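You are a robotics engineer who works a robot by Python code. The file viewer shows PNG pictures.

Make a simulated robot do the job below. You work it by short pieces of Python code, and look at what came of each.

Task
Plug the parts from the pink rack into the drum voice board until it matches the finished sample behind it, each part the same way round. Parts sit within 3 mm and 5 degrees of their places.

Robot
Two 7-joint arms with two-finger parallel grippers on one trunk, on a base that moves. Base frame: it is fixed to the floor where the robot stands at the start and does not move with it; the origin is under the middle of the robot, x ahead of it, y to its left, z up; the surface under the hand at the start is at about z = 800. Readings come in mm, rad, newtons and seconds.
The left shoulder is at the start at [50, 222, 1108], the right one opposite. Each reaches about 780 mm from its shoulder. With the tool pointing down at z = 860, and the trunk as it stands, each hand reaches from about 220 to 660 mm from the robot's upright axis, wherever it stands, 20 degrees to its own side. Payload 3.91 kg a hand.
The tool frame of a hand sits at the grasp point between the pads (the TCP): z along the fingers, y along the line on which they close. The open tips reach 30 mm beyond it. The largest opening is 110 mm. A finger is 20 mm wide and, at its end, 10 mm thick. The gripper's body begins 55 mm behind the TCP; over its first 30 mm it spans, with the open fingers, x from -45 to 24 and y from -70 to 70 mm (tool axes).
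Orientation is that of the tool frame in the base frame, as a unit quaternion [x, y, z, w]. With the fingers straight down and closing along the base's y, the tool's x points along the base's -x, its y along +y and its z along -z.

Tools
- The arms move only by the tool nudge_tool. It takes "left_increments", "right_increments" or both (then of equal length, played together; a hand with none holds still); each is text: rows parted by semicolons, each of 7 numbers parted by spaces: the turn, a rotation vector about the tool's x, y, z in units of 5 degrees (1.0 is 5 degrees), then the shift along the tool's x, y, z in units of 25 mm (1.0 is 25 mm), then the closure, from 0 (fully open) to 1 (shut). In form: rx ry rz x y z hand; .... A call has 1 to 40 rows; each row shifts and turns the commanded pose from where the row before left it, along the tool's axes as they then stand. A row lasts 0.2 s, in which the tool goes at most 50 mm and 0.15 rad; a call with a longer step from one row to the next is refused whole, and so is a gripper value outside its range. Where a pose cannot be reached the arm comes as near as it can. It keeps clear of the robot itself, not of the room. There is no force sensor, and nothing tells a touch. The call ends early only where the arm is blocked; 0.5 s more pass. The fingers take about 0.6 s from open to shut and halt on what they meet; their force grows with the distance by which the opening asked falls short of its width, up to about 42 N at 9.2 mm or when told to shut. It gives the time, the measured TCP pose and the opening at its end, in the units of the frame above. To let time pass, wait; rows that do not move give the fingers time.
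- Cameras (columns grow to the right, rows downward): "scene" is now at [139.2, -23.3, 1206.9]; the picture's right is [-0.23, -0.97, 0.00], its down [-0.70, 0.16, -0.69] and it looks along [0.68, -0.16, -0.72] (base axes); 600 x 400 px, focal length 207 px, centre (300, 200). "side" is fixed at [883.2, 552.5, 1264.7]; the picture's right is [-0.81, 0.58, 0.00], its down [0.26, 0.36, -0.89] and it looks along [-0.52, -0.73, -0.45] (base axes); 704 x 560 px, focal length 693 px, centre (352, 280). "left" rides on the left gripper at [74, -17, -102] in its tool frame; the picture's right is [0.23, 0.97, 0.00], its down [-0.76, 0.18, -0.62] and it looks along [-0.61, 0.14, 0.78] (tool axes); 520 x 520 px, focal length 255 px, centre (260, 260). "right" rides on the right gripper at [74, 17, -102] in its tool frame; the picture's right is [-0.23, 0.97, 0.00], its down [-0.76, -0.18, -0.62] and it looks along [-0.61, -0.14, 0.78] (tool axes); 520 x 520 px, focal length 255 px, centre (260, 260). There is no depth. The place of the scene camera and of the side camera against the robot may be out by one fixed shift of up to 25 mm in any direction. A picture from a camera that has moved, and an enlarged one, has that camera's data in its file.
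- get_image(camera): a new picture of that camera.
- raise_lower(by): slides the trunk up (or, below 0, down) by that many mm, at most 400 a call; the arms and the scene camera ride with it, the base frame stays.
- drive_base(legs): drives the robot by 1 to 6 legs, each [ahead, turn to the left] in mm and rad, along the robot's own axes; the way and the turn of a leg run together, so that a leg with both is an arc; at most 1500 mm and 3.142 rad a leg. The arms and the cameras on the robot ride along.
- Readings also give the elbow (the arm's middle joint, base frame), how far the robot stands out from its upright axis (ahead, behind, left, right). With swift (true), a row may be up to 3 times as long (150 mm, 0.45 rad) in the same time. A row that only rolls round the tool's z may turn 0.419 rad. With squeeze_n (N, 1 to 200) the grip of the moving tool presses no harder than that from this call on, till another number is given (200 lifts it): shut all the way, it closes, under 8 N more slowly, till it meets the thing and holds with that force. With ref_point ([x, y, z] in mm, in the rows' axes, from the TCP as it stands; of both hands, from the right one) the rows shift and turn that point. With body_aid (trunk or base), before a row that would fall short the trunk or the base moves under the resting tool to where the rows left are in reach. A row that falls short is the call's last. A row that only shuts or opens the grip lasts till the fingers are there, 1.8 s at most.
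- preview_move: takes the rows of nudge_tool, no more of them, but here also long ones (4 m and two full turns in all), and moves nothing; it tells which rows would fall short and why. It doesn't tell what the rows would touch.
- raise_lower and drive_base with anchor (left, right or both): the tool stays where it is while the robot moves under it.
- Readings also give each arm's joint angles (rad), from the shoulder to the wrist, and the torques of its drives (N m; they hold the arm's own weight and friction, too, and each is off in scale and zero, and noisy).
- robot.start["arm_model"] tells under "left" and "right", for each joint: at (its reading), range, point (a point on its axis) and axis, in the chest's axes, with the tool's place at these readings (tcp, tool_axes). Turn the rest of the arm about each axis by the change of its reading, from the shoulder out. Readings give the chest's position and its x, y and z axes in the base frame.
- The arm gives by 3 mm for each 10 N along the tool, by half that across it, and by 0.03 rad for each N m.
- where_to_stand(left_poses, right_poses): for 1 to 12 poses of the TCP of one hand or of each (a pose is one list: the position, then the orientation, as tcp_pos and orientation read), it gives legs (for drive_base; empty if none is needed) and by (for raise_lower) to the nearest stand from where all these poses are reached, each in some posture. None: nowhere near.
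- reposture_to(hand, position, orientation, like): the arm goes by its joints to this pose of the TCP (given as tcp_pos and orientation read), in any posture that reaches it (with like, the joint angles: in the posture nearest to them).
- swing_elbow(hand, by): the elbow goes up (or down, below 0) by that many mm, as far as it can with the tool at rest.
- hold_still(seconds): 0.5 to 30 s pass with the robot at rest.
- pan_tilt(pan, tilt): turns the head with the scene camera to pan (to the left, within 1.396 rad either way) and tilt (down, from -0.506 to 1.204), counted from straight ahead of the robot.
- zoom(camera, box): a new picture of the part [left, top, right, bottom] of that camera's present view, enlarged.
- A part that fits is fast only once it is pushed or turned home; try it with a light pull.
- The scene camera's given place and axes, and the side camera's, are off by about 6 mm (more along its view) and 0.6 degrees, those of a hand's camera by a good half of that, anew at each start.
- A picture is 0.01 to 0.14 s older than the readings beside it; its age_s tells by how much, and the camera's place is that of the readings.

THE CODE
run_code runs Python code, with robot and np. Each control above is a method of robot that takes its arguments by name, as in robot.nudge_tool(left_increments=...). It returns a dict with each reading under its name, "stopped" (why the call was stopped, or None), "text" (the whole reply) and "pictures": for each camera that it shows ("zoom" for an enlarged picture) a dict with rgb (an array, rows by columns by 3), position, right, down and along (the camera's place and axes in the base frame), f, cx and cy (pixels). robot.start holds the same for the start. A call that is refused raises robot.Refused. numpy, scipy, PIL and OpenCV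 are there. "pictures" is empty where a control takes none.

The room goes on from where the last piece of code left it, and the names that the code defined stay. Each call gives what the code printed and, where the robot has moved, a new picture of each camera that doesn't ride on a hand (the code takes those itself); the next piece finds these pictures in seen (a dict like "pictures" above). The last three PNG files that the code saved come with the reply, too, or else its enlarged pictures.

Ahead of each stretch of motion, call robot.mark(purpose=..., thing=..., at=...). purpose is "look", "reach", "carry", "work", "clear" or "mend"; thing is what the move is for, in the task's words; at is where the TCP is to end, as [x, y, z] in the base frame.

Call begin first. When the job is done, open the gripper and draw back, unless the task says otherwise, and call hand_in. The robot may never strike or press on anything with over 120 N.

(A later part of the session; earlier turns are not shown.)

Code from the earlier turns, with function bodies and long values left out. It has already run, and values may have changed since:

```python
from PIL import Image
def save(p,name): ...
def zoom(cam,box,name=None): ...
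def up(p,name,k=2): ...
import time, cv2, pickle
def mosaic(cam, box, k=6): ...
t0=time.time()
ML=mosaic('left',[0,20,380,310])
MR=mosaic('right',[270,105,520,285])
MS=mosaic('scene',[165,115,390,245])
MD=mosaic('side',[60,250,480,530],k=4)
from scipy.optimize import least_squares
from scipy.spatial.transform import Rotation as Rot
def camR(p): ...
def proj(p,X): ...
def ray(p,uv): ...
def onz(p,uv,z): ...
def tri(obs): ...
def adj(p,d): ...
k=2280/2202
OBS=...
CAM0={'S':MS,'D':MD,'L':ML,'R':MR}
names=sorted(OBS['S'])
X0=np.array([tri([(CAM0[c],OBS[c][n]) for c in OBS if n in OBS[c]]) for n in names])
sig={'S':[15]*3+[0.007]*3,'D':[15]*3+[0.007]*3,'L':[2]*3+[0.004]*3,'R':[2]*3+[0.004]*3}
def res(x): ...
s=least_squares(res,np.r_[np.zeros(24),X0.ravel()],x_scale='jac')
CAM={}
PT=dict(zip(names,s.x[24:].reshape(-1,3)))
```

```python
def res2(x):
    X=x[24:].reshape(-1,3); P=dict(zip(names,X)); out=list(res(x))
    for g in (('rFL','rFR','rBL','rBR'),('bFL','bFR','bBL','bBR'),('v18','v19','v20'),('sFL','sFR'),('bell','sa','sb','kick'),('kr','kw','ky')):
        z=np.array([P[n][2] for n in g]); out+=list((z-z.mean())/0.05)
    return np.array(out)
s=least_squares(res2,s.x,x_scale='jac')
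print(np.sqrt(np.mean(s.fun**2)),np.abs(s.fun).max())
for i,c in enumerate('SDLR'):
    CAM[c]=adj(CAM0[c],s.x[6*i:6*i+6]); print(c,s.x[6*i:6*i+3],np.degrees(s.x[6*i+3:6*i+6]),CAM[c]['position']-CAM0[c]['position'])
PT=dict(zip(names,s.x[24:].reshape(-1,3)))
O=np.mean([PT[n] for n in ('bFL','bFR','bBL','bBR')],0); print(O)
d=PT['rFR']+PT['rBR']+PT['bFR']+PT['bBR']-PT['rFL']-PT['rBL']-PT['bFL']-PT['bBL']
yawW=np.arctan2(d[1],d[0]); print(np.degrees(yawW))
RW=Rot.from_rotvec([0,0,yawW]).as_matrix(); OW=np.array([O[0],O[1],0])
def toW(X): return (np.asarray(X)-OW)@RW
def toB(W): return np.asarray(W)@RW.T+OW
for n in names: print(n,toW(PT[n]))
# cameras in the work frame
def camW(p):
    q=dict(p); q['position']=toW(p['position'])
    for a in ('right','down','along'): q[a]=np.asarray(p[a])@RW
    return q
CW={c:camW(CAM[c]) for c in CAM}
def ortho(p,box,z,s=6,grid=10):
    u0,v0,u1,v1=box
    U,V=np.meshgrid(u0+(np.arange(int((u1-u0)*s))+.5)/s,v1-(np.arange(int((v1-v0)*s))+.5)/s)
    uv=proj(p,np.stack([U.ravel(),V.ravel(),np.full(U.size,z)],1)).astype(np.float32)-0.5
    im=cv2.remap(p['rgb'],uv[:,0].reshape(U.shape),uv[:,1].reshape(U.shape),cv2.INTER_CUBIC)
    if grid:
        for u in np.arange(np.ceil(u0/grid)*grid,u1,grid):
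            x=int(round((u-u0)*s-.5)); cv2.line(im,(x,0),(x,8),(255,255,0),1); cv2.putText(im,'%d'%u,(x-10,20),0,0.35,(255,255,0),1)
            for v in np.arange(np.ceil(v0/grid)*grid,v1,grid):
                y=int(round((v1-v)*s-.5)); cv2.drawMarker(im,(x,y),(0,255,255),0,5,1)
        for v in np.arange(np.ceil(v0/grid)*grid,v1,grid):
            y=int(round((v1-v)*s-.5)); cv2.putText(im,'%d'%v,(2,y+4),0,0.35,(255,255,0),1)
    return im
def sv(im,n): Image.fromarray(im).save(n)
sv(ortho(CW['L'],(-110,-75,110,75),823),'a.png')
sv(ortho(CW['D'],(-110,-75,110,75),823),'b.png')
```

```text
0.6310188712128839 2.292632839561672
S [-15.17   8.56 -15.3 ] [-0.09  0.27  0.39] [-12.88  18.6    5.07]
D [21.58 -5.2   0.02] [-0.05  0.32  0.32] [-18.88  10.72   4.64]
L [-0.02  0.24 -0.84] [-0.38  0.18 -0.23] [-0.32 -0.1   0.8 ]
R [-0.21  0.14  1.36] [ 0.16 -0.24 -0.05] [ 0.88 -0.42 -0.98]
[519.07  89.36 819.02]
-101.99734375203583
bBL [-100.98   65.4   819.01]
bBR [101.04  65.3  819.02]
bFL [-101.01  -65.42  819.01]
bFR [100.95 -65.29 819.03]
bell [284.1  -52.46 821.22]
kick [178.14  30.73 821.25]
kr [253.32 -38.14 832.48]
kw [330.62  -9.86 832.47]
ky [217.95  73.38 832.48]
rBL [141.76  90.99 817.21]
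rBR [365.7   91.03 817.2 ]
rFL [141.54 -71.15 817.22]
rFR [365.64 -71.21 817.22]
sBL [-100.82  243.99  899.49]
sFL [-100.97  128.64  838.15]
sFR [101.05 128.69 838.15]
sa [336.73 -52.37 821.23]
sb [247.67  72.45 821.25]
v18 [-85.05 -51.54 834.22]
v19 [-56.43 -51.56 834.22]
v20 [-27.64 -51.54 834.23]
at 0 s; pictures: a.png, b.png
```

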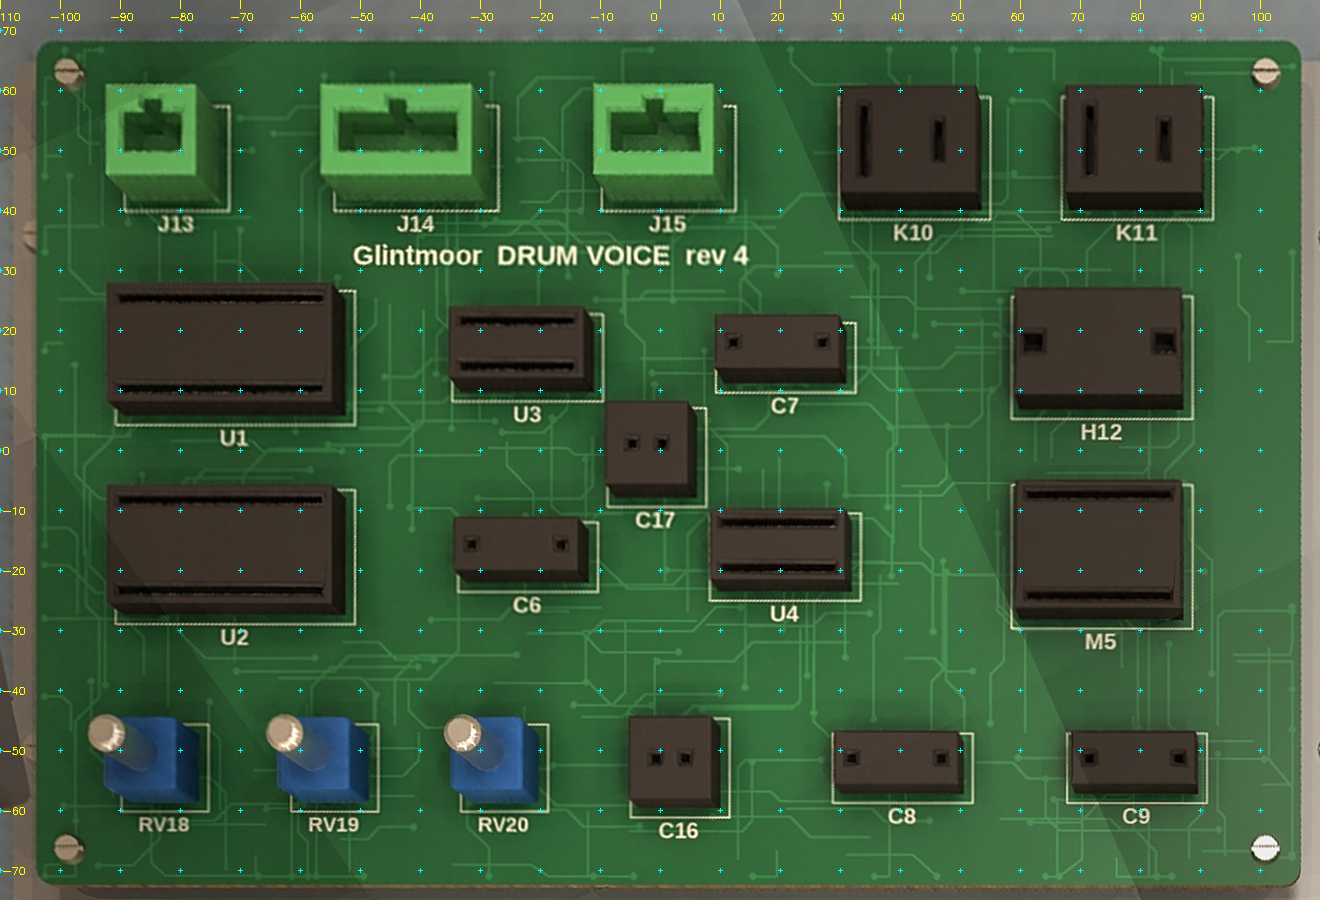

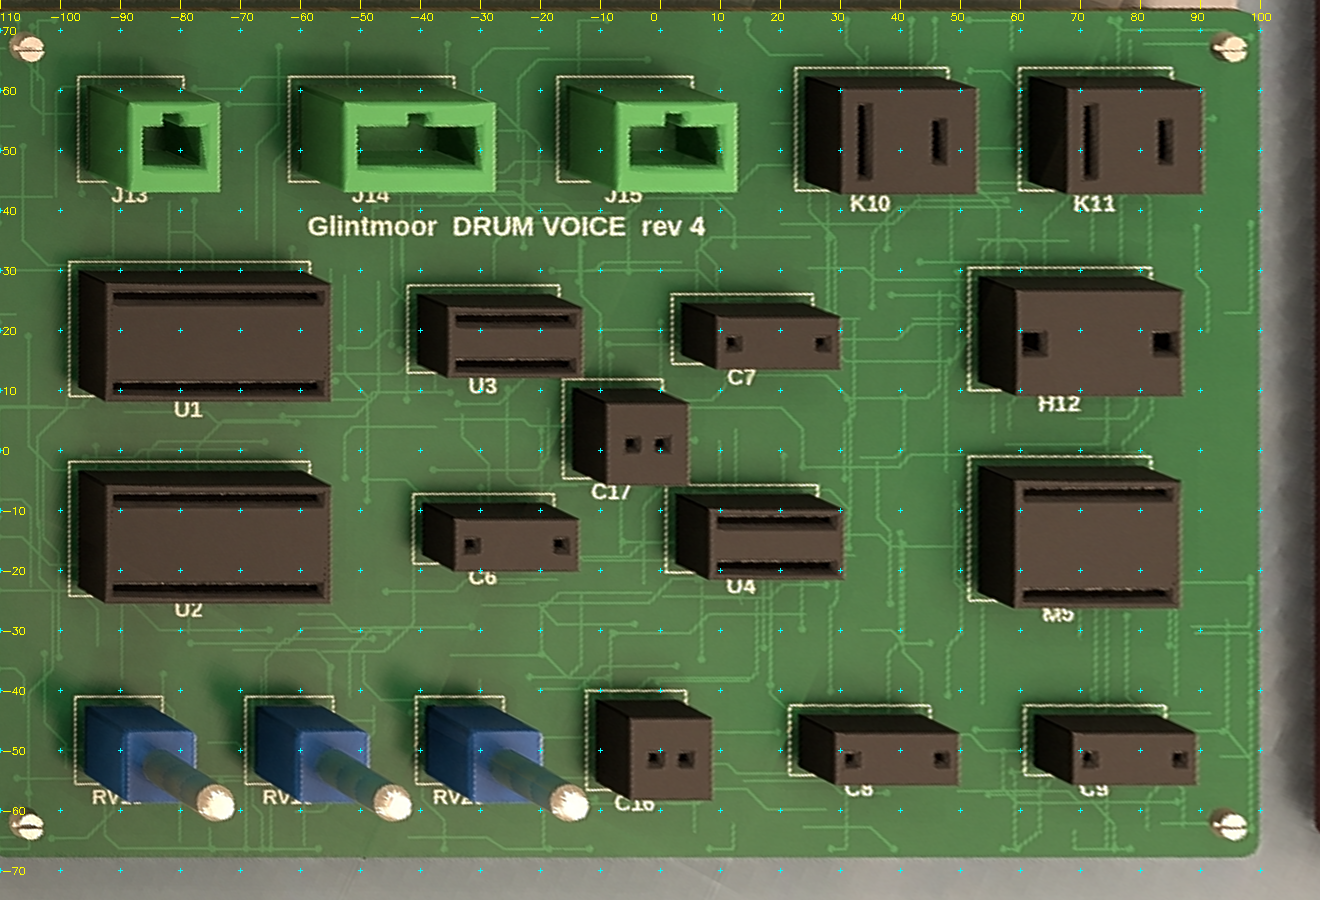

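```python
sv(ortho(CW['L'],(135,-80,375,100),830,s=6),'a.png')
sv(ortho(CW['D'],(135,-80,375,100),830,s=6),'b.png')
sv(ortho(CW['S'],(135,-80,375,100),830,s=6),'c.png')
```

```text
at 0 s; pictures: a.png, b.png, c.png
```

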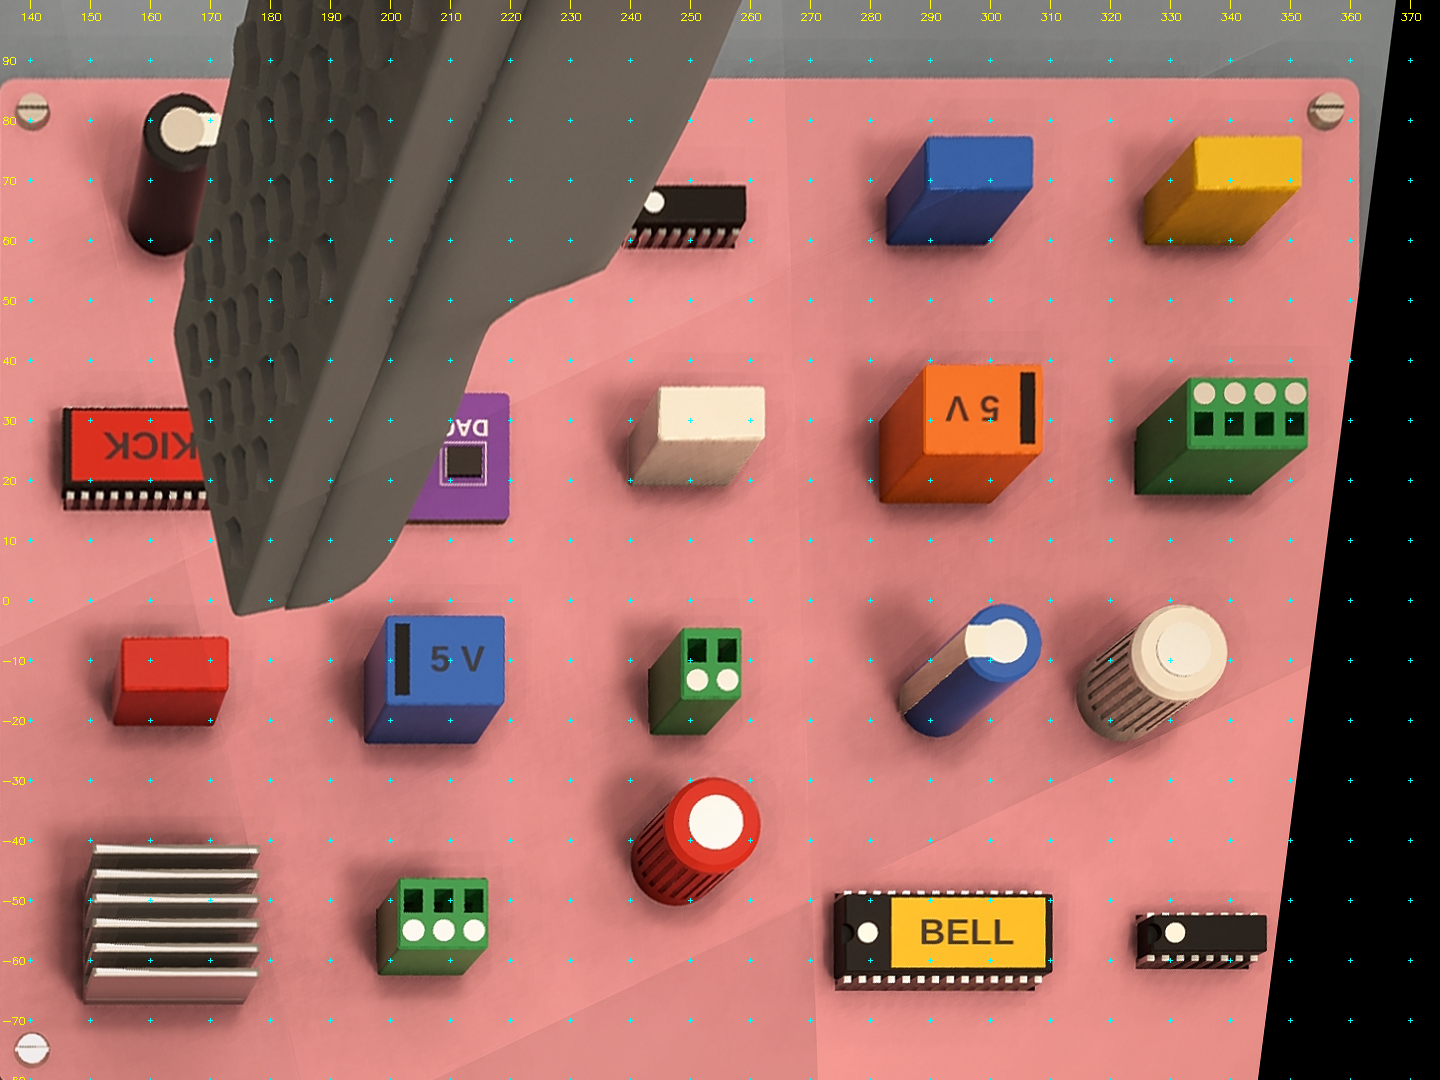

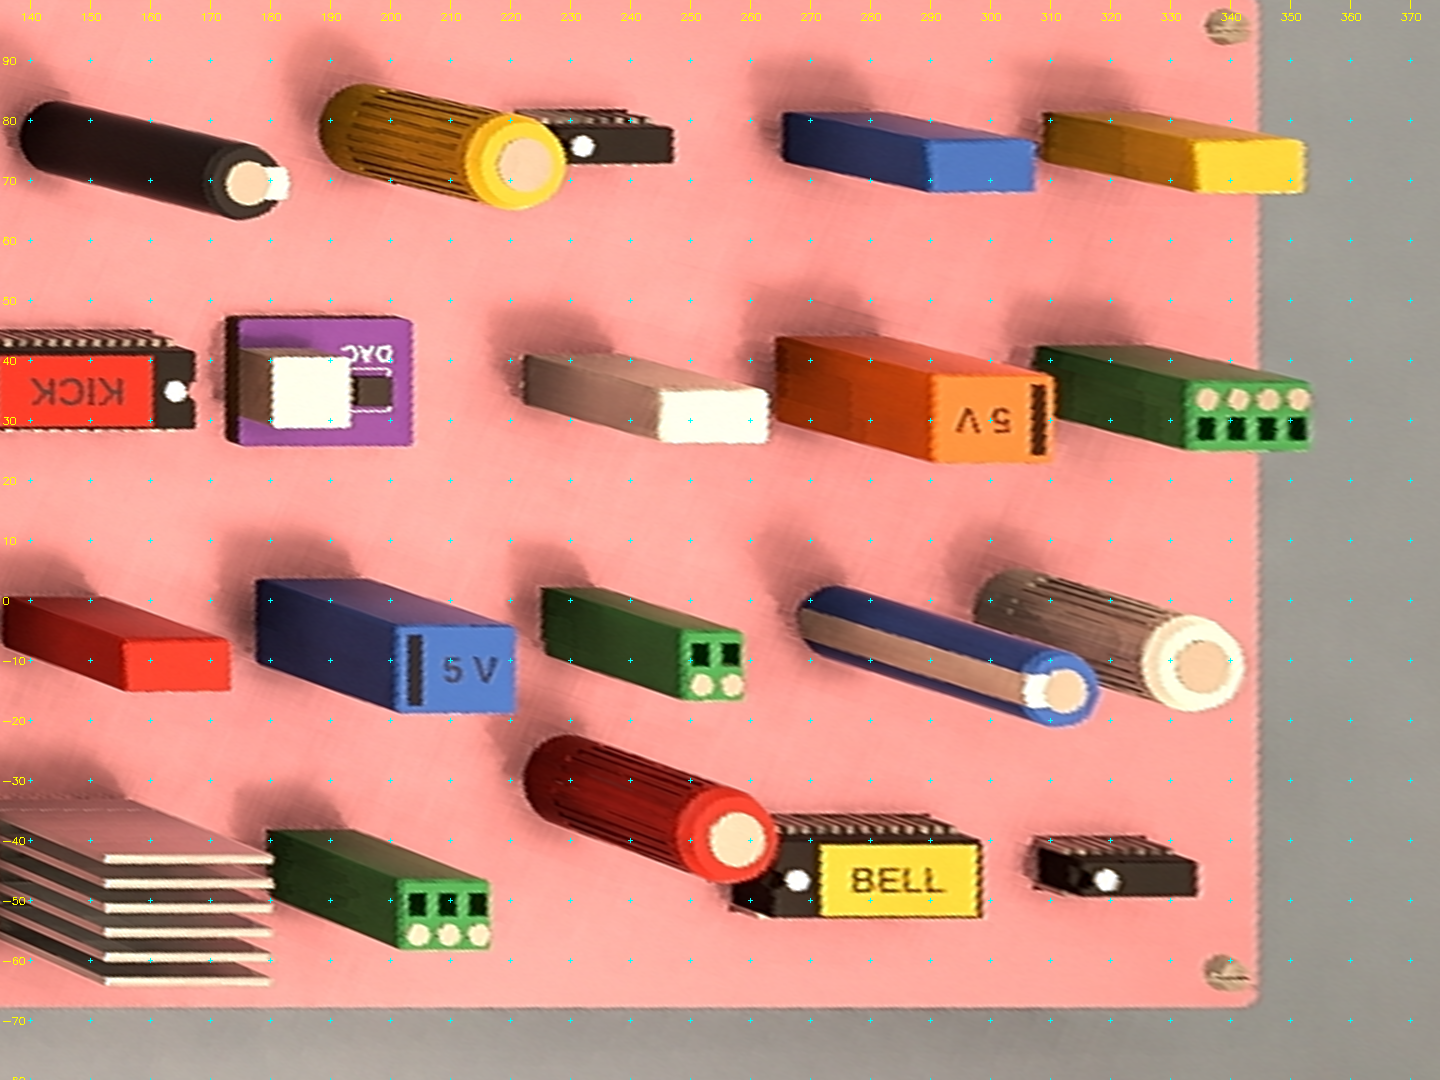

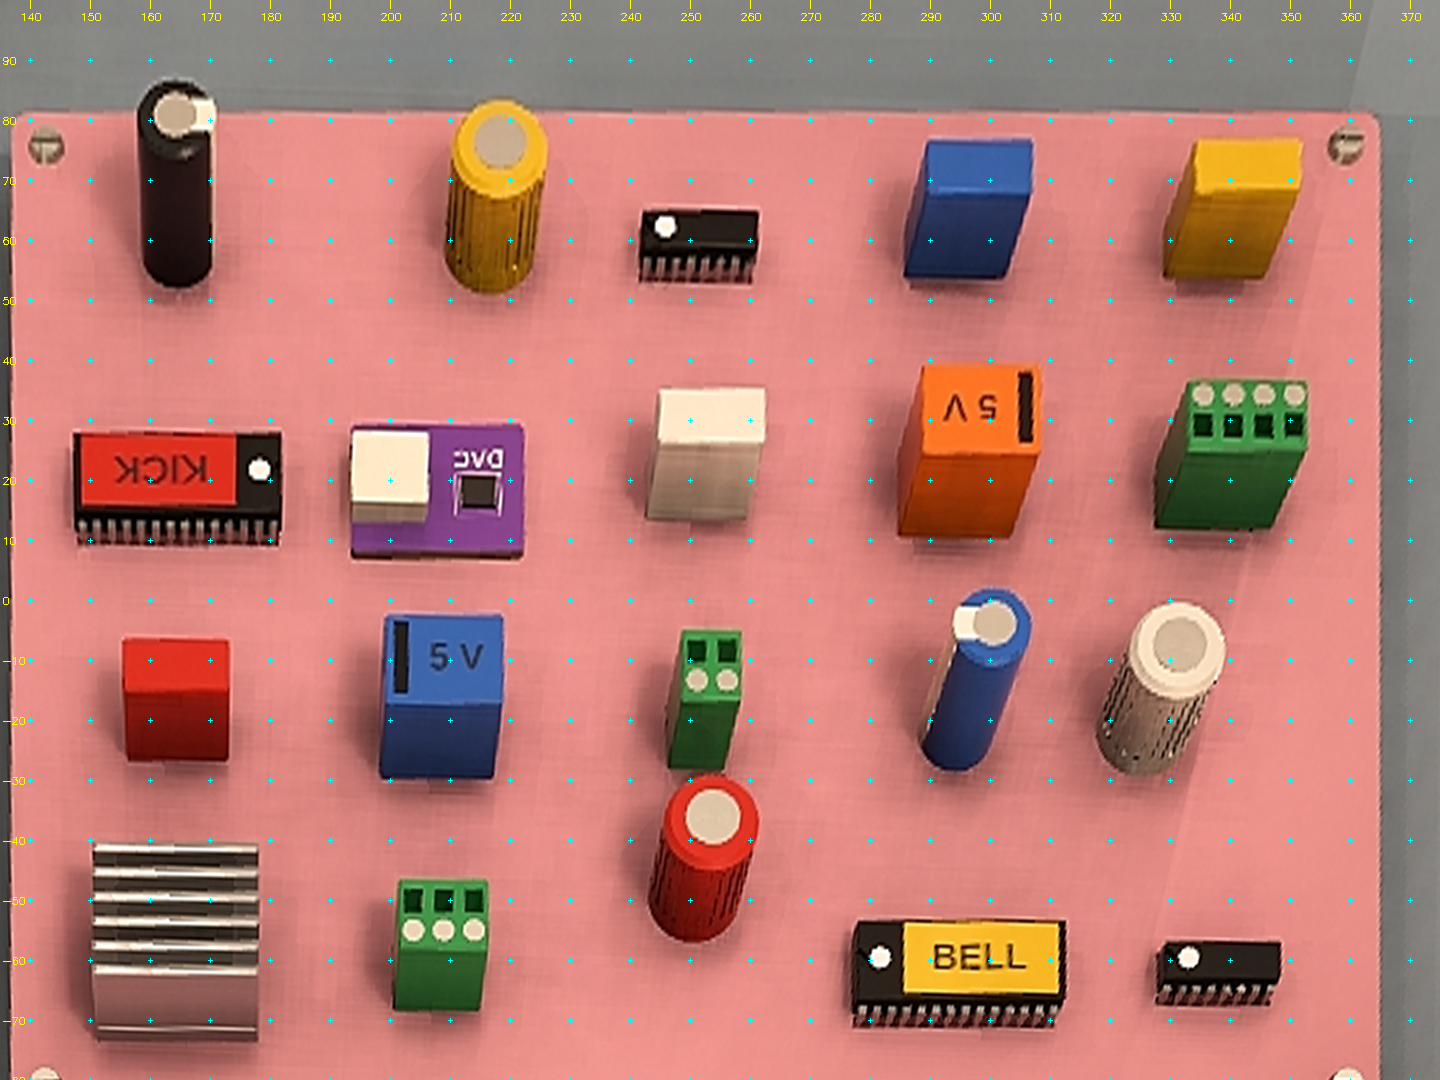

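```python
FD=mosaic('side',[355,95,485,220],k=6); save(FD,'a.png')
FS=mosaic('scene',[140,85,295,185],k=6); save(FS,'b.png')
FL=mosaic('left',[60,165,440,340],k=4); save(FL,'c.png')
def like(p,ref):
    q=dict(p)
    for a in ('position','right','down','along'): q[a]=ref[a]
    return q
FDc,FSc,FLc=like(FD,CAM['D']),like(FS,CAM['S']),like(FL,CAM['L'])
T0=np.array(robot.start['left_tcp_pos']); Q0=Rot.from_quat(robot.start['left_orientation']).as_matrix()
for p,n in ((FDc,'a.png'),(FSc,'b.png'),(FLc,'c.png')):
    im=p['rgb'].copy()
    for sy in (-1,1):
        for y in (55,65):
            pts=np.array([[-10,sy*y,0],[-10,sy*y,30],[10,sy*y,30],[10,sy*y,0]])@Q0.T+T0
            cv2.polylines(im,[np.round((proj(p,pts)-.5)*16).astype(np.int32)],False,(255,0,0) if y==55 else (0,255,255),1,cv2.LINE_AA,4)
    sv(im,n)
```

```text
at 0 s; pictures: a.png, b.png, c.png
```

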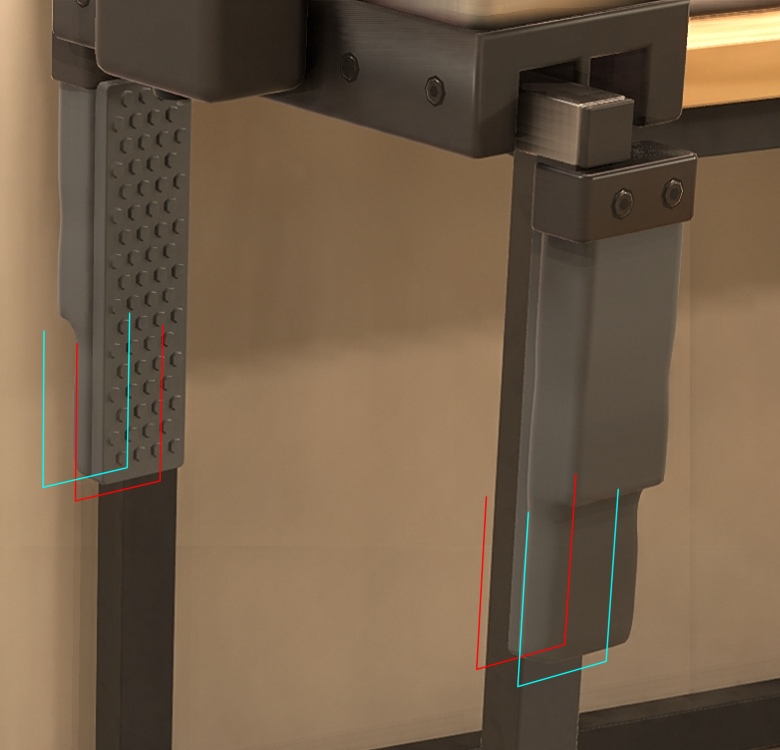

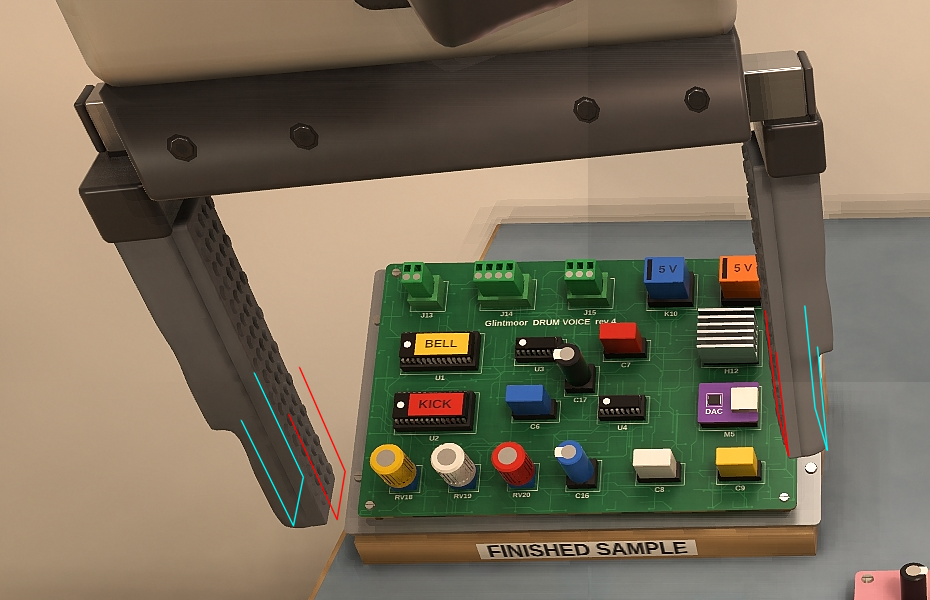

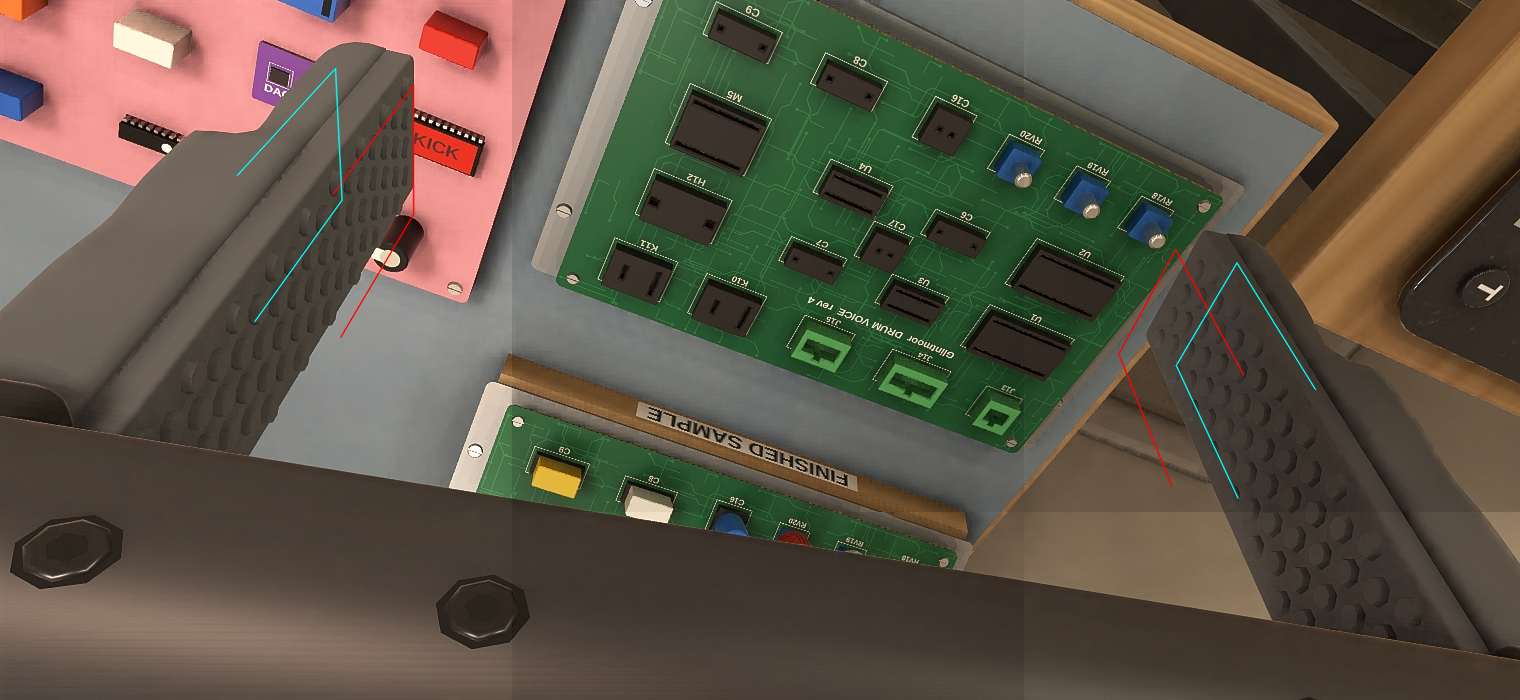

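```python
def crop(p,c,h=40,k=5,step=10):
    x0,y0=int(c[0])-h,int(c[1])-h
    M=np.array([[k,0,-x0*k+(k-1)/2],[0,k,-y0*k+(k-1)/2]],float)
    im=cv2.warpAffine(p['rgb'],M,(2*h*k,2*h*k),flags=cv2.INTER_CUBIC)
    im=np.clip(255*(im/255.)**0.7,0,255).astype(np.uint8)
    for x in range(int(np.ceil(x0/step))*step,x0+2*h,step):
        cv2.putText(im,str(x),((x-x0)*k-12,10),0,0.33,(255,255,0),1)
        for y in range(int(np.ceil(y0/step))*step,y0+2*h,step):
            cv2.drawMarker(im,((x-x0)*k,(y-y0)*k),(0,255,255),0,4,1)
    for y in range(int(np.ceil(y0/step))*step,y0+2*h,step): cv2.putText(im,str(y),(0,(y-y0)*k+4),0,0.33,(255,255,0),1)
    return im
def sheet(ims,n):
    while len(ims)%n: ims.append(ims[0]*0)
    return np.vstack([np.hstack(ims[i:i+n]) for i in range(0,len(ims),n)])
sv(sheet([crop(FD,(100,475)),crop(FD,(180,462)),crop(FD,(520,650)),crop(FS,(315,515)),crop(FS,(800,450)),crop(FL,(400,60)),crop(FL,(410,195)),crop(FL,(1210,240)),crop(FL,(1150,330))],3),'a.png')
sv(sheet([crop(FS,(181,147)),crop(FS,(303,136)),crop(FS,(586,109)),crop(FS,(697,99))],4),'b.png')
FL2=mosaic('left',[50,280,490,380],k=3); save(FL2,'c.png')
```

```text
at 0 s; pictures: a.png, b.png, c.png
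```

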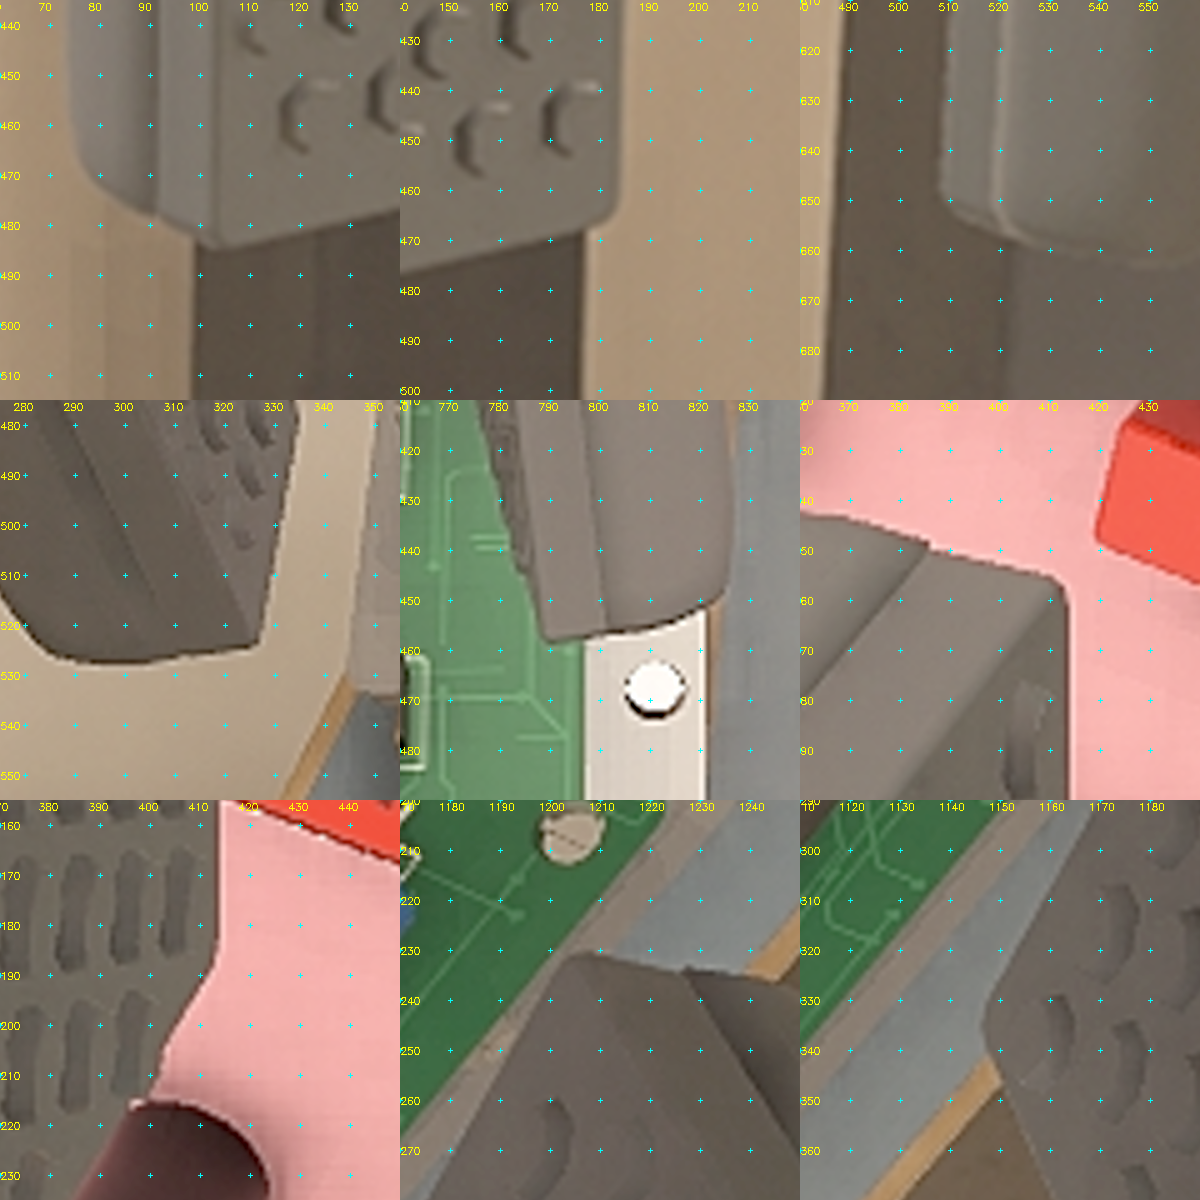

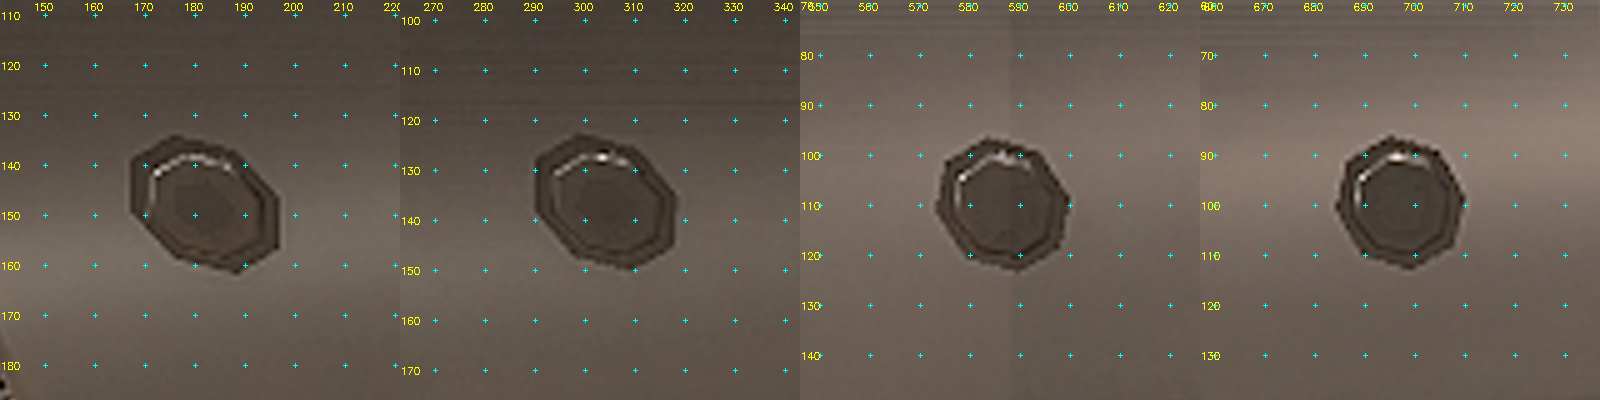

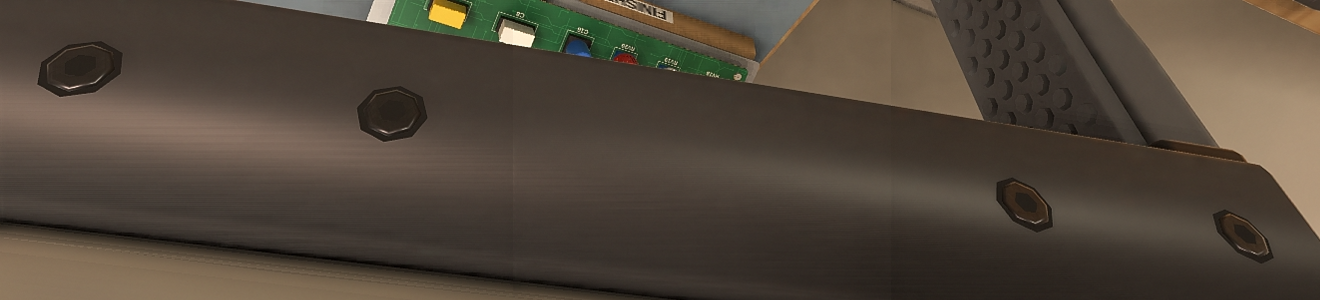

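```python
def res3(x):
    out=list(res2(x[:-6])); a,b,sx,s1,s2,sz=x[-6:]
    C={c:adj(CAM0[c],x[6*i:6*i+6]) for i,c in enumerate('SDLR')}
    out+=[(a-9.8)/0.3,(b-55.5)/0.5]
    for p,c,X,uv in [(FD,'D',(-a,-b,30),(103,485.5)),(FD,'D',(a,-b,30),(184,467)),(FD,'D',(-a,b,30),(507.5,652.5)),
        (FS,'S',(a,b,30),(327,524.5)),(FS,'S',(a,-b,30),(789.5,458.5)),
        (FL,'L',(a,-b,30),(413.5,56)),(FL,'L',(-a,-b,30),(414,187)),(FL,'L',(a,b,30),(1203.5,230)),(FL,'L',(-a,b,30),(1146,336)),
        (FS,'S',(sx,s2,sz),(182,147.7)),(FS,'S',(sx,s1,sz),(304,136.5)),(FS,'S',(sx,-s1,sz),(586.7,109.7)),(FS,'S',(sx,-s2,sz),(697.7,99.5)),
        (FL2,'L',(sx,-s2,sz),(80,68.5)),(FL2,'L',(sx,-s1,sz),(392,114)),(FL2,'L',(sx,s1,sz),(1025,205)),(FL2,'L',(sx,s2,sz),(1243.5,236))]:
        out+=list((proj(like(p,C[c]),Q0@np.array(X)+T0)[0]-uv)/1.0)
    return np.array(out)
s3=least_squares(res3,np.r_[s.x,10,55,18,30,54,-55],x_scale='jac')
print(np.sqrt(np.mean(s3.fun**2)),s3.fun[-34:],s3.x[-6:])
CAM3={}
for i,c in enumerate('SDLR'):
    CAM3[c]=adj(CAM0[c],s3.x[6*i:6*i+6]); print(c,s3.x[6*i:6*i+3],np.degrees(s3.x[6*i+3:6*i+6]),CAM3[c]['position']-CAM0[c]['position'])
PT3=dict(zip(names,s3.x[24:-6].reshape(-1,3)))
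for n in names: print(n,PT3[n],PT3[n]-PT[n])
print('cam in tool',(CAM3['L']['position']-T0)@Q0, Q0.T@camR(CAM3['L']))
```

```text
0.662070605359471 [-0.34 -0.16 -0.4  -0.61  0.67  0.33 -0.37  0.25 -0.66  0.78  0.38  0.4  -0.17  0.73  0.35  0.   -0.74 -0.76  0.14 -0.06  0.32 -0.25  0.26  0.18 -0.22  0.07
  0.1  -0.16 -0.22 -0.55 -0.32  0.05  0.22  0.76] [  9.73  55.77  23.38  25.16  45.85 -64.27]
S [-14.53   7.46 -12.21] [0.01 0.21 0.39] [-10.16  17.31   3.61]
D [15.62 -1.5  -8.22] [-0.06  0.35  0.28] [-8.76 14.55  5.02]
L [-2.4   2.88  2.77] [-0.44  0.25 -0.22] [ 4.41 -1.45 -0.37]
R [-1.68  3.    4.74] [ 0.02 -0.28 -0.07] [ 4.78 -2.85 -1.84]
bBL [611.48 175.24 815.19] [ 7.44  0.7  -3.82]
bBR [568.98 -24.07 815.19] [ 7.04 -1.03 -3.83]
bFL [482.28 202.59 815.18] [ 6.2   0.84 -3.83]
bFR [440.12   3.26 815.2 ] [ 5.89 -0.93 -3.83]
bell [ 414.44 -179.89  817.43] [ 5.73 -2.26 -3.8 ]
kick [518.71 -92.83 817.45] [ 6.61 -1.55 -3.8 ]
kr [ 434.97 -152.57  828.79] [ 5.86 -2.07 -3.7 ]
kw [ 446.7  -234.63  828.76] [ 6.   -2.64 -3.7 ]
ky [ 552.5  -141.01  828.78] [ 6.95 -1.94 -3.7 ]
rBL [585.81 -69.63 813.33] [ 7.2  -1.41 -3.87]
rBR [ 538.94 -290.35  813.33] [ 6.84 -3.08 -3.87]
rFL [425.84 -35.52 813.35] [ 5.78 -1.22 -3.87]
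rFR [ 378.87 -256.31  813.35] [ 5.46 -2.82 -3.87]
sBL [787.81 137.82 896.57] [ 9.12  0.56 -2.92]
sFL [673.93 162.02 834.57] [ 8.04  0.63 -3.58]
sFR [631.44 -37.36 834.57] [ 7.5  -1.13 -3.58]
sa [ 403.53 -231.74  817.43] [ 5.68 -2.62 -3.8 ]
sb [ 545.35 -170.09  817.45] [ 6.89 -2.13 -3.8 ]
v18 [492.63 183.93 830.51] [ 6.29  0.66 -3.71]
v19 [486.61 155.69 830.51] [ 6.24  0.41 -3.71]
v20 [480.59 127.27 830.51] [ 6.19  0.15 -3.71]
cam in tool [ 70.09 -18.75 -99.17] [[ 0.23 -0.76 -0.61]
 [ 0.97  0.18  0.14]
 [ 0.   -0.63  0.78]]
at 0 s; pictures: none, as the robot has not moved
```

```python
AM=robot.start['arm_model']['left']
qa=np.array(AM['at']); PTS=np.array(AM['point']); AX=np.array(AM['axis']); AX/=np.linalg.norm(AX,axis=1)[:,None]; RNG=np.array(AM['range'])
def fk(q):
    R=np.eye(3); t=np.zeros(3); el=None
    for i in range(7):
        Ri=Rot.from_rotvec(AX[i]*(q[i]-qa[i])).as_matrix(); ti=PTS[i]-Ri@PTS[i]
        t=R@ti+t; R=R@Ri
        if i==2: el=R@PTS[3]+t
    return R@np.array(AM['tcp'])+t, R@np.array(AM['tool_axes']).T, el
def Rdown(yaw):
    x=np.array([np.cos(yaw),np.sin(yaw),0]); z=np.array([0,0,-1.]); return np.array([x,np.cross(z,x),z]).T
def ik(p,R,q0,elz=None):
    def f(q):
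        P,Rr,el=fk(q)
        o=[P-p,200*Rot.from_matrix(Rr.T@R).as_rotvec(),0.5*(q-q0)]
        if elz is not None: o.append([0.05*(el[2]-elz)])
        return np.concatenate(o)
    s=least_squares(f,np.clip(q0,RNG[:,0]+.01,RNG[:,1]-.01),bounds=(RNG[:,0],RNG[:,1]))
    return s.x,np.linalg.norm(s.fun[:6]),fk(s.x)[2]
O=np.mean([PT3[n] for n in ('bFL','bFR','bBL','bBR')],0); print(O)
OW=np.array([O[0],O[1],0])
for turn,fw in ((-0.5,0),(-0.5,40),(-0.6,0),(-0.4,60),(-0.7,0)):
    Rb=Rot.from_rotvec([0,0,turn]).as_matrix(); c=np.array([fw*np.cos(turn/2),fw*np.sin(turn/2),1108])
    print('turn',turn,fw)
    for u,v in ((-85,52),(-85,-52),(80,-52),(165,-52),(165,73),(345,73),(345,-52)):
        p=Rb.T@(toB([u,v,860])-c); R=Rb.T@Rdown(yawW)
        q,e,el=ik(p,R,qa,30)
        print((u,v),'q',q,'err %.1f'%e,'el',el,' q7 front/right/back/left',np.degrees(q[6])+np.array([-90,0,90,180]))
print('side table corner',onz(robot.start['pictures']['scene'],(163,223),750),onz(robot.start['pictures']['scene'],(80,400),750))
print('table front',toW(onz(CAM3['S'],(300,768),797)))
```

```text
[525.71  89.26 815.19]
turn -0.5 0
(-85, 52) q [ 1.89  1.18 -2.19  1.54 -1.44  1.25 -0.97] err 0.0 el [176.38 490.78  29.11]  q7 front/right/back/left [-145.75  -55.75   34.25  124.25]
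(-85, -52) q [ 2.32  1.46 -2.57  2.01 -1.61  1.31 -0.76] err 0.1 el [ 92.78 516.9   16.74]  q7 front/right/back/left [-133.74  -43.74   46.26  136.26]
(80, -52) q [ 1.78  0.98 -2.03  2.01 -1.58  1.26 -0.27] err 0.0 el [227.83 459.82  29.52]  q7 front/right/back/left [-105.73  -15.73   74.27  164.27]
(165, -52) q [ 1.73  0.7  -1.96  1.89 -1.54  1.26 -0.12] err 0.0 el [287.28 400.46  29.65]  q7 front/right/back/left [-97.09  -7.09  82.91 172.91]
(165, 73) q [ 1.71  0.53 -2.02  1.3  -1.34  1.25 -0.57] err 0.0 el [314.56 356.71  29.54]  q7 front/right/back/left [-122.82  -32.82   57.18  147.18]
(345, 73) q [ 1.69 -0.23 -2.57  0.51 -0.58  1.25 -0.78] err 0.1 el [337.55 144.83  16.96]  q7 front/right/back/left [-134.68  -44.68   45.32  135.32]
(345, -52) q [ 1.7   0.09 -1.95  1.34 -1.36  1.25 -0.09] err 0.0 el [346.62 231.96  29.67]  q7 front/right/back/left [-95.37  -5.37  84.63 174.63]
turn -0.5 40
(-85, 52) q [ 2.    1.29 -2.28  1.74 -1.5   1.26 -0.89] err 0.0 el [144.05 503.77  28.78]  q7 front/right/back/left [-140.77  -50.77   39.23  129.23]
(-85, -52) q [ 0.2   1.68 -0.48  2.17 -1.64  1.28 -0.71] err 0.0 el [ 62.87 519.08  25.56]  q7 front/right/back/left [-130.66  -40.66   49.34  139.34]
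(80, -52) q [ 1.8   1.03 -2.06  2.17 -1.64  1.27 -0.16] err 0.0 el [216.53 467.87  29.47]  q7 front/right/back/left [-98.91  -8.91  81.09 171.09]
(165, -52) q [ 1.73  0.73 -1.96  2.04 -1.59  1.26  0.01] err 0.0 el [283.07 405.93  29.64]  q7 front/right/back/left [-89.21   0.79  90.79 180.79]
(165, 73) q [ 1.72  0.61 -1.98  1.52 -1.43  1.25 -0.42] err 0.0 el [302.64 377.93  29.62]  q7 front/right/back/left [-114.19  -24.19   65.81  155.81]
(345, 73) q [ 1.7  -0.03 -2.13  0.9  -1.09  1.23 -0.47] err 0.0 el [345.75 196.89  29.08]  q7 front/right/back/left [-117.12  -27.12   62.88  152.88]
(345, -52) q [ 1.69  0.11 -1.92  1.5  -1.42  1.25  0.06] err 0.0 el [346.38 237.43  29.73]  q7 front/right/back/left [-86.67   3.33  93.33 183.33]
turn -0.6 0
(-85, 52) q [ 2.11  1.34 -2.4   1.63 -1.47  1.26 -0.96] err 0.0 el [126.71 509.02  28.38]  q7 front/right/back/left [-145.1  -55.1   34.9  124.9]
(-85, -52) q [ 0.71  1.71 -0.99  2.08 -1.61  1.28 -0.78] err 0.0 el [ 41.99 519.18  26.34]  q7 front/right/back/left [-134.47  -44.47   45.53  135.53]
(80, -52) q [ 1.86  1.14 -2.12  2.1  -1.61  1.27 -0.25] err 0.0 el [186.76 485.63  29.32]  q7 front/right/back/left [-104.07  -14.07   75.93  165.93]
(165, -52) q [ 1.75  0.85 -1.99  1.98 -1.58  1.26 -0.07] err 0.0 el [257.43 434.45  29.6 ]  q7 front/right/back/left [-94.24  -4.24  85.76 175.76]
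(165, 73) q [ 1.73  0.7  -2.02  1.43 -1.39  1.25 -0.51] err 0.0 el [286.81 401.09  29.56]  q7 front/right/back/left [-119.12  -29.12   60.88  150.88]
(345, 73) q [ 1.71  0.05 -2.22  0.81 -1.    1.23 -0.57] err 0.0 el [346.88 222.05  28.66]  q7 front/right/back/left [-122.89  -32.89   57.11  147.11]
(345, -52) q [ 1.7   0.25 -1.94  1.47 -1.41  1.25 -0.01] err 0.0 el [341.73 276.68  29.7 ]  q7 front/right/back/left [-90.54  -0.54  89.46 179.46]
turn -0.4 60
(-85, 52) q [ 1.88  1.17 -2.15  1.74 -1.5   1.26 -0.85] err 0.0 el [178.64 489.7   29.21]  q7 front/right/back/left [-138.74  -48.74   41.26  131.26]
(-85, -52) q [ 2.3   1.42 -2.57  2.18 -1.65  1.29 -0.66] err 0.0 el [102.2  514.88  23.88]  q7 front/right/back/left [-128.03  -38.03   51.97  141.97]
(80, -52) q [ 1.76  0.89 -2.    2.16 -1.63  1.27 -0.13] err 0.0 el [250.38 441.13  29.57]  q7 front/right/back/left [-97.21  -7.21  82.79 172.79]
(165, -52) q [ 1.71  0.58 -1.93  2.01 -1.58  1.26  0.03] err 0.0 el [306.96 370.69  29.68]  q7 front/right/back/left [-88.34   1.66  91.66 181.66]
(165, 73) q [ 1.71  0.47 -1.97  1.49 -1.42  1.25 -0.41] err 0.0 el [321.71 341.57  29.64]  q7 front/right/back/left [-113.63  -23.63   66.37  156.37]
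(345, 73) q [ 1.71 -0.19 -2.18  0.82 -1.01  1.23 -0.51] err 0.0 el [337.81 149.47  28.8 ]  q7 front/right/back/left [-119.14  -29.14   60.86  150.86]
(345, -52) q [ 1.69 -0.03 -1.91  1.45 -1.4   1.25  0.04] err 0.0 el [345.52 194.95  29.73]  q7 front/right/back/left [-87.45   2.55  92.55 182.55]
turn -0.7 0
(-85, 52) q [ 1.13  1.58 -1.32  1.7  -1.59  1.38 -0.96] err 0.0 el [ 67.34 519.94  -2.71]  q7 front/right/back/left [-145.1  -55.1   34.9  124.9]
(-85, -52) q [ 1.16  1.87 -1.46  2.13 -1.62  1.27 -0.81] err 0.0 el [-10.96 512.71  29.01]  q7 front/right/back/left [-136.13  -46.13   43.87  133.87]
(80, -52) q [ 2.02  1.3  -2.29  2.18 -1.64  1.27 -0.23] err 0.0 el [140.2  505.03  28.79]  q7 front/right/back/left [-103.19  -13.19   76.81  166.81]
(165, -52) q [ 1.79  1.01 -2.04  2.08 -1.6   1.26 -0.03] err 0.0 el [221.64 464.33  29.49]  q7 front/right/back/left [-91.97  -1.97  88.03 178.03]
(165, 73) q [ 1.76  0.88 -2.04  1.55 -1.44  1.25 -0.46] err 0.0 el [252.15 439.51  29.52]  q7 front/right/back/left [-116.26  -26.26   63.74  153.74]
(345, 73) q [ 1.71  0.27 -2.1   1.01 -1.18  1.24 -0.44] err 0.0 el [339.95 285.66  29.3 ]  q7 front/right/back/left [-115.33  -25.33   64.67  154.67]
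(345, -52) q [ 1.7   0.4  -1.94  1.58 -1.45  1.25  0.07] err 0.0 el [330.21 319.96  29.7 ]  q7 front/right/back/left [-86.21   3.79  93.79 183.79]
side table corner [568.57 266.02 750.  ] [218.3  317.02 750.  ]
table front [ -14.65 -101.83  797.  ]
at 0 s; pictures: none, as the robot has not moved
```

```python
def poseB(u,v,z,psi):
    return list(toB([u,v,z]))+list(Rot.from_matrix(Rdown(yawW+np.radians(psi))).as_quat())
r=robot.where_to_stand(left_poses=[poseB(-85,52,850,0),poseB(-85,-52,850,0),poseB(346,73,850,0),poseB(346,73,910,0),poseB(346,-52,845,-90),poseB(-74,-16,850,-90)])
print(r['text'])
r=robot.preview_move(left_increments='0 0 -6 1 0 0 0; 0 0 0 1 0 0 0')
print(r)
```

```text
legs: [[0.0, -0.785], [212.1, 0.0], [0.0, 0.785]]
by: 0.0
{'stopped': None, 'text': 'every row is in reach', 'every row is in reach': '', 'pictures': {}}
at 0 s; pictures: scene, side
```

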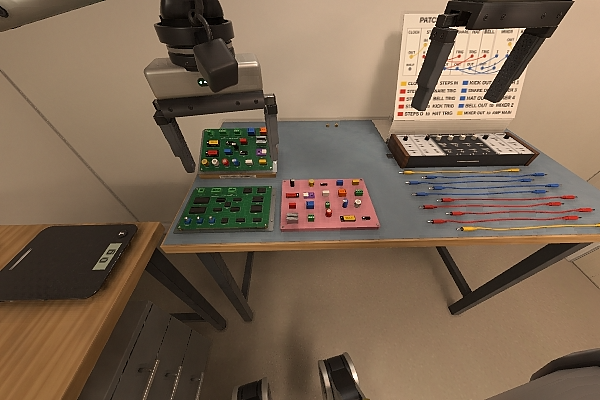

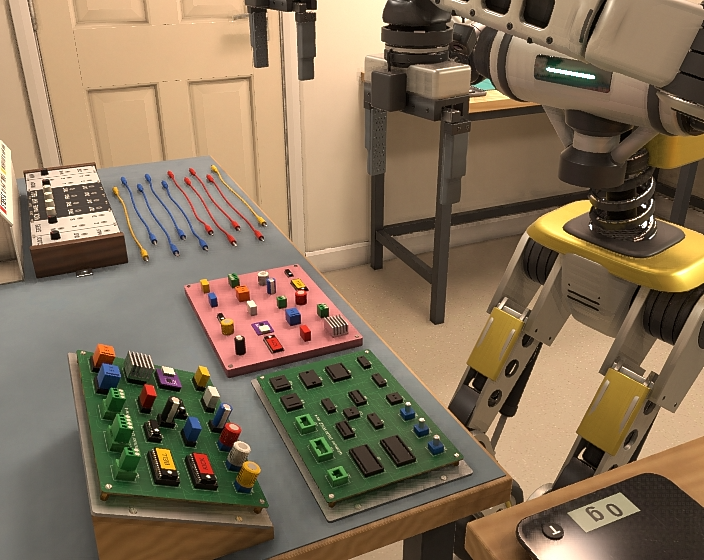

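```python
robot.mark(purpose='reach',thing='parts in the pink rack',at=[465,-135,1054])
r=robot.drive_base(legs=[[80,-0.38]]); print(r['text']); LAST=r
r1=robot.get_image(camera='left'); save(r1['pictures']['left'],'a.png'); print({a:b for a,b in r1['pictures']['left'].items() if a!='rgb'}, r1.keys())
```

```text
time: 1.8
left_tcp_pos: [460.1, -137.4, 1052.9]
left_orientation: [0.191, 0.982, 0.0, 0.0]
left_width: 110.0
left_joint angles: [1.81, 0.339, -1.414, 1.669, -1.318, 1.778, -1.768]
left_joint torques: [13.45, -0.17, 5.95, -1.47, 0.05, -0.04, 0.04]
left_elbow: [494.6, 142.4, 1177.9]
right_tcp_pos: [308.2, -419.1, 1124.0]
right_orientation: [0.193, 0.981, 0.0, -0.001]
right_width: 109.9
right_joint angles: [-0.316, 2.248, 0.672, 1.857, -0.885, 1.611, -2.503]
right_joint torques: [6.53, 5.78, 3.82, -4.49, 0.02, 0.02, 0.01]
right_elbow: [26.8, -476.1, 1289.8]
trunk travel left (down, up): [-350.0, 132.0]
robot x, y, heading: [73.5, -15.3, -0.39]
stands out: [447.0, 293.0, 361.0, 521.0]
chest position: [75.8, -14.3, 1107.8]
chest axes: [[0.9267, -0.3758, 0.0], [0.3758, 0.9267, 0.0001], [0.0, -0.0001, 1.0]]
head pan, tilt: [-0.23, 0.803]
{'position': array([ 386. , -126.2, 1154.3]), 'right': array([ 0.16,  0.99, -0.  ]), 'down': array([ 0.77, -0.12,  0.62]), 'along': array([ 0.62, -0.1 , -0.78]), 'f': 255.4, 'cx': 260.0, 'cy': 260.0, 'age_s': 0.048} dict_keys(['stopped', 'text', 'taken', 'pictures'])
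at 2 s; pictures: scene, side, a.png
```

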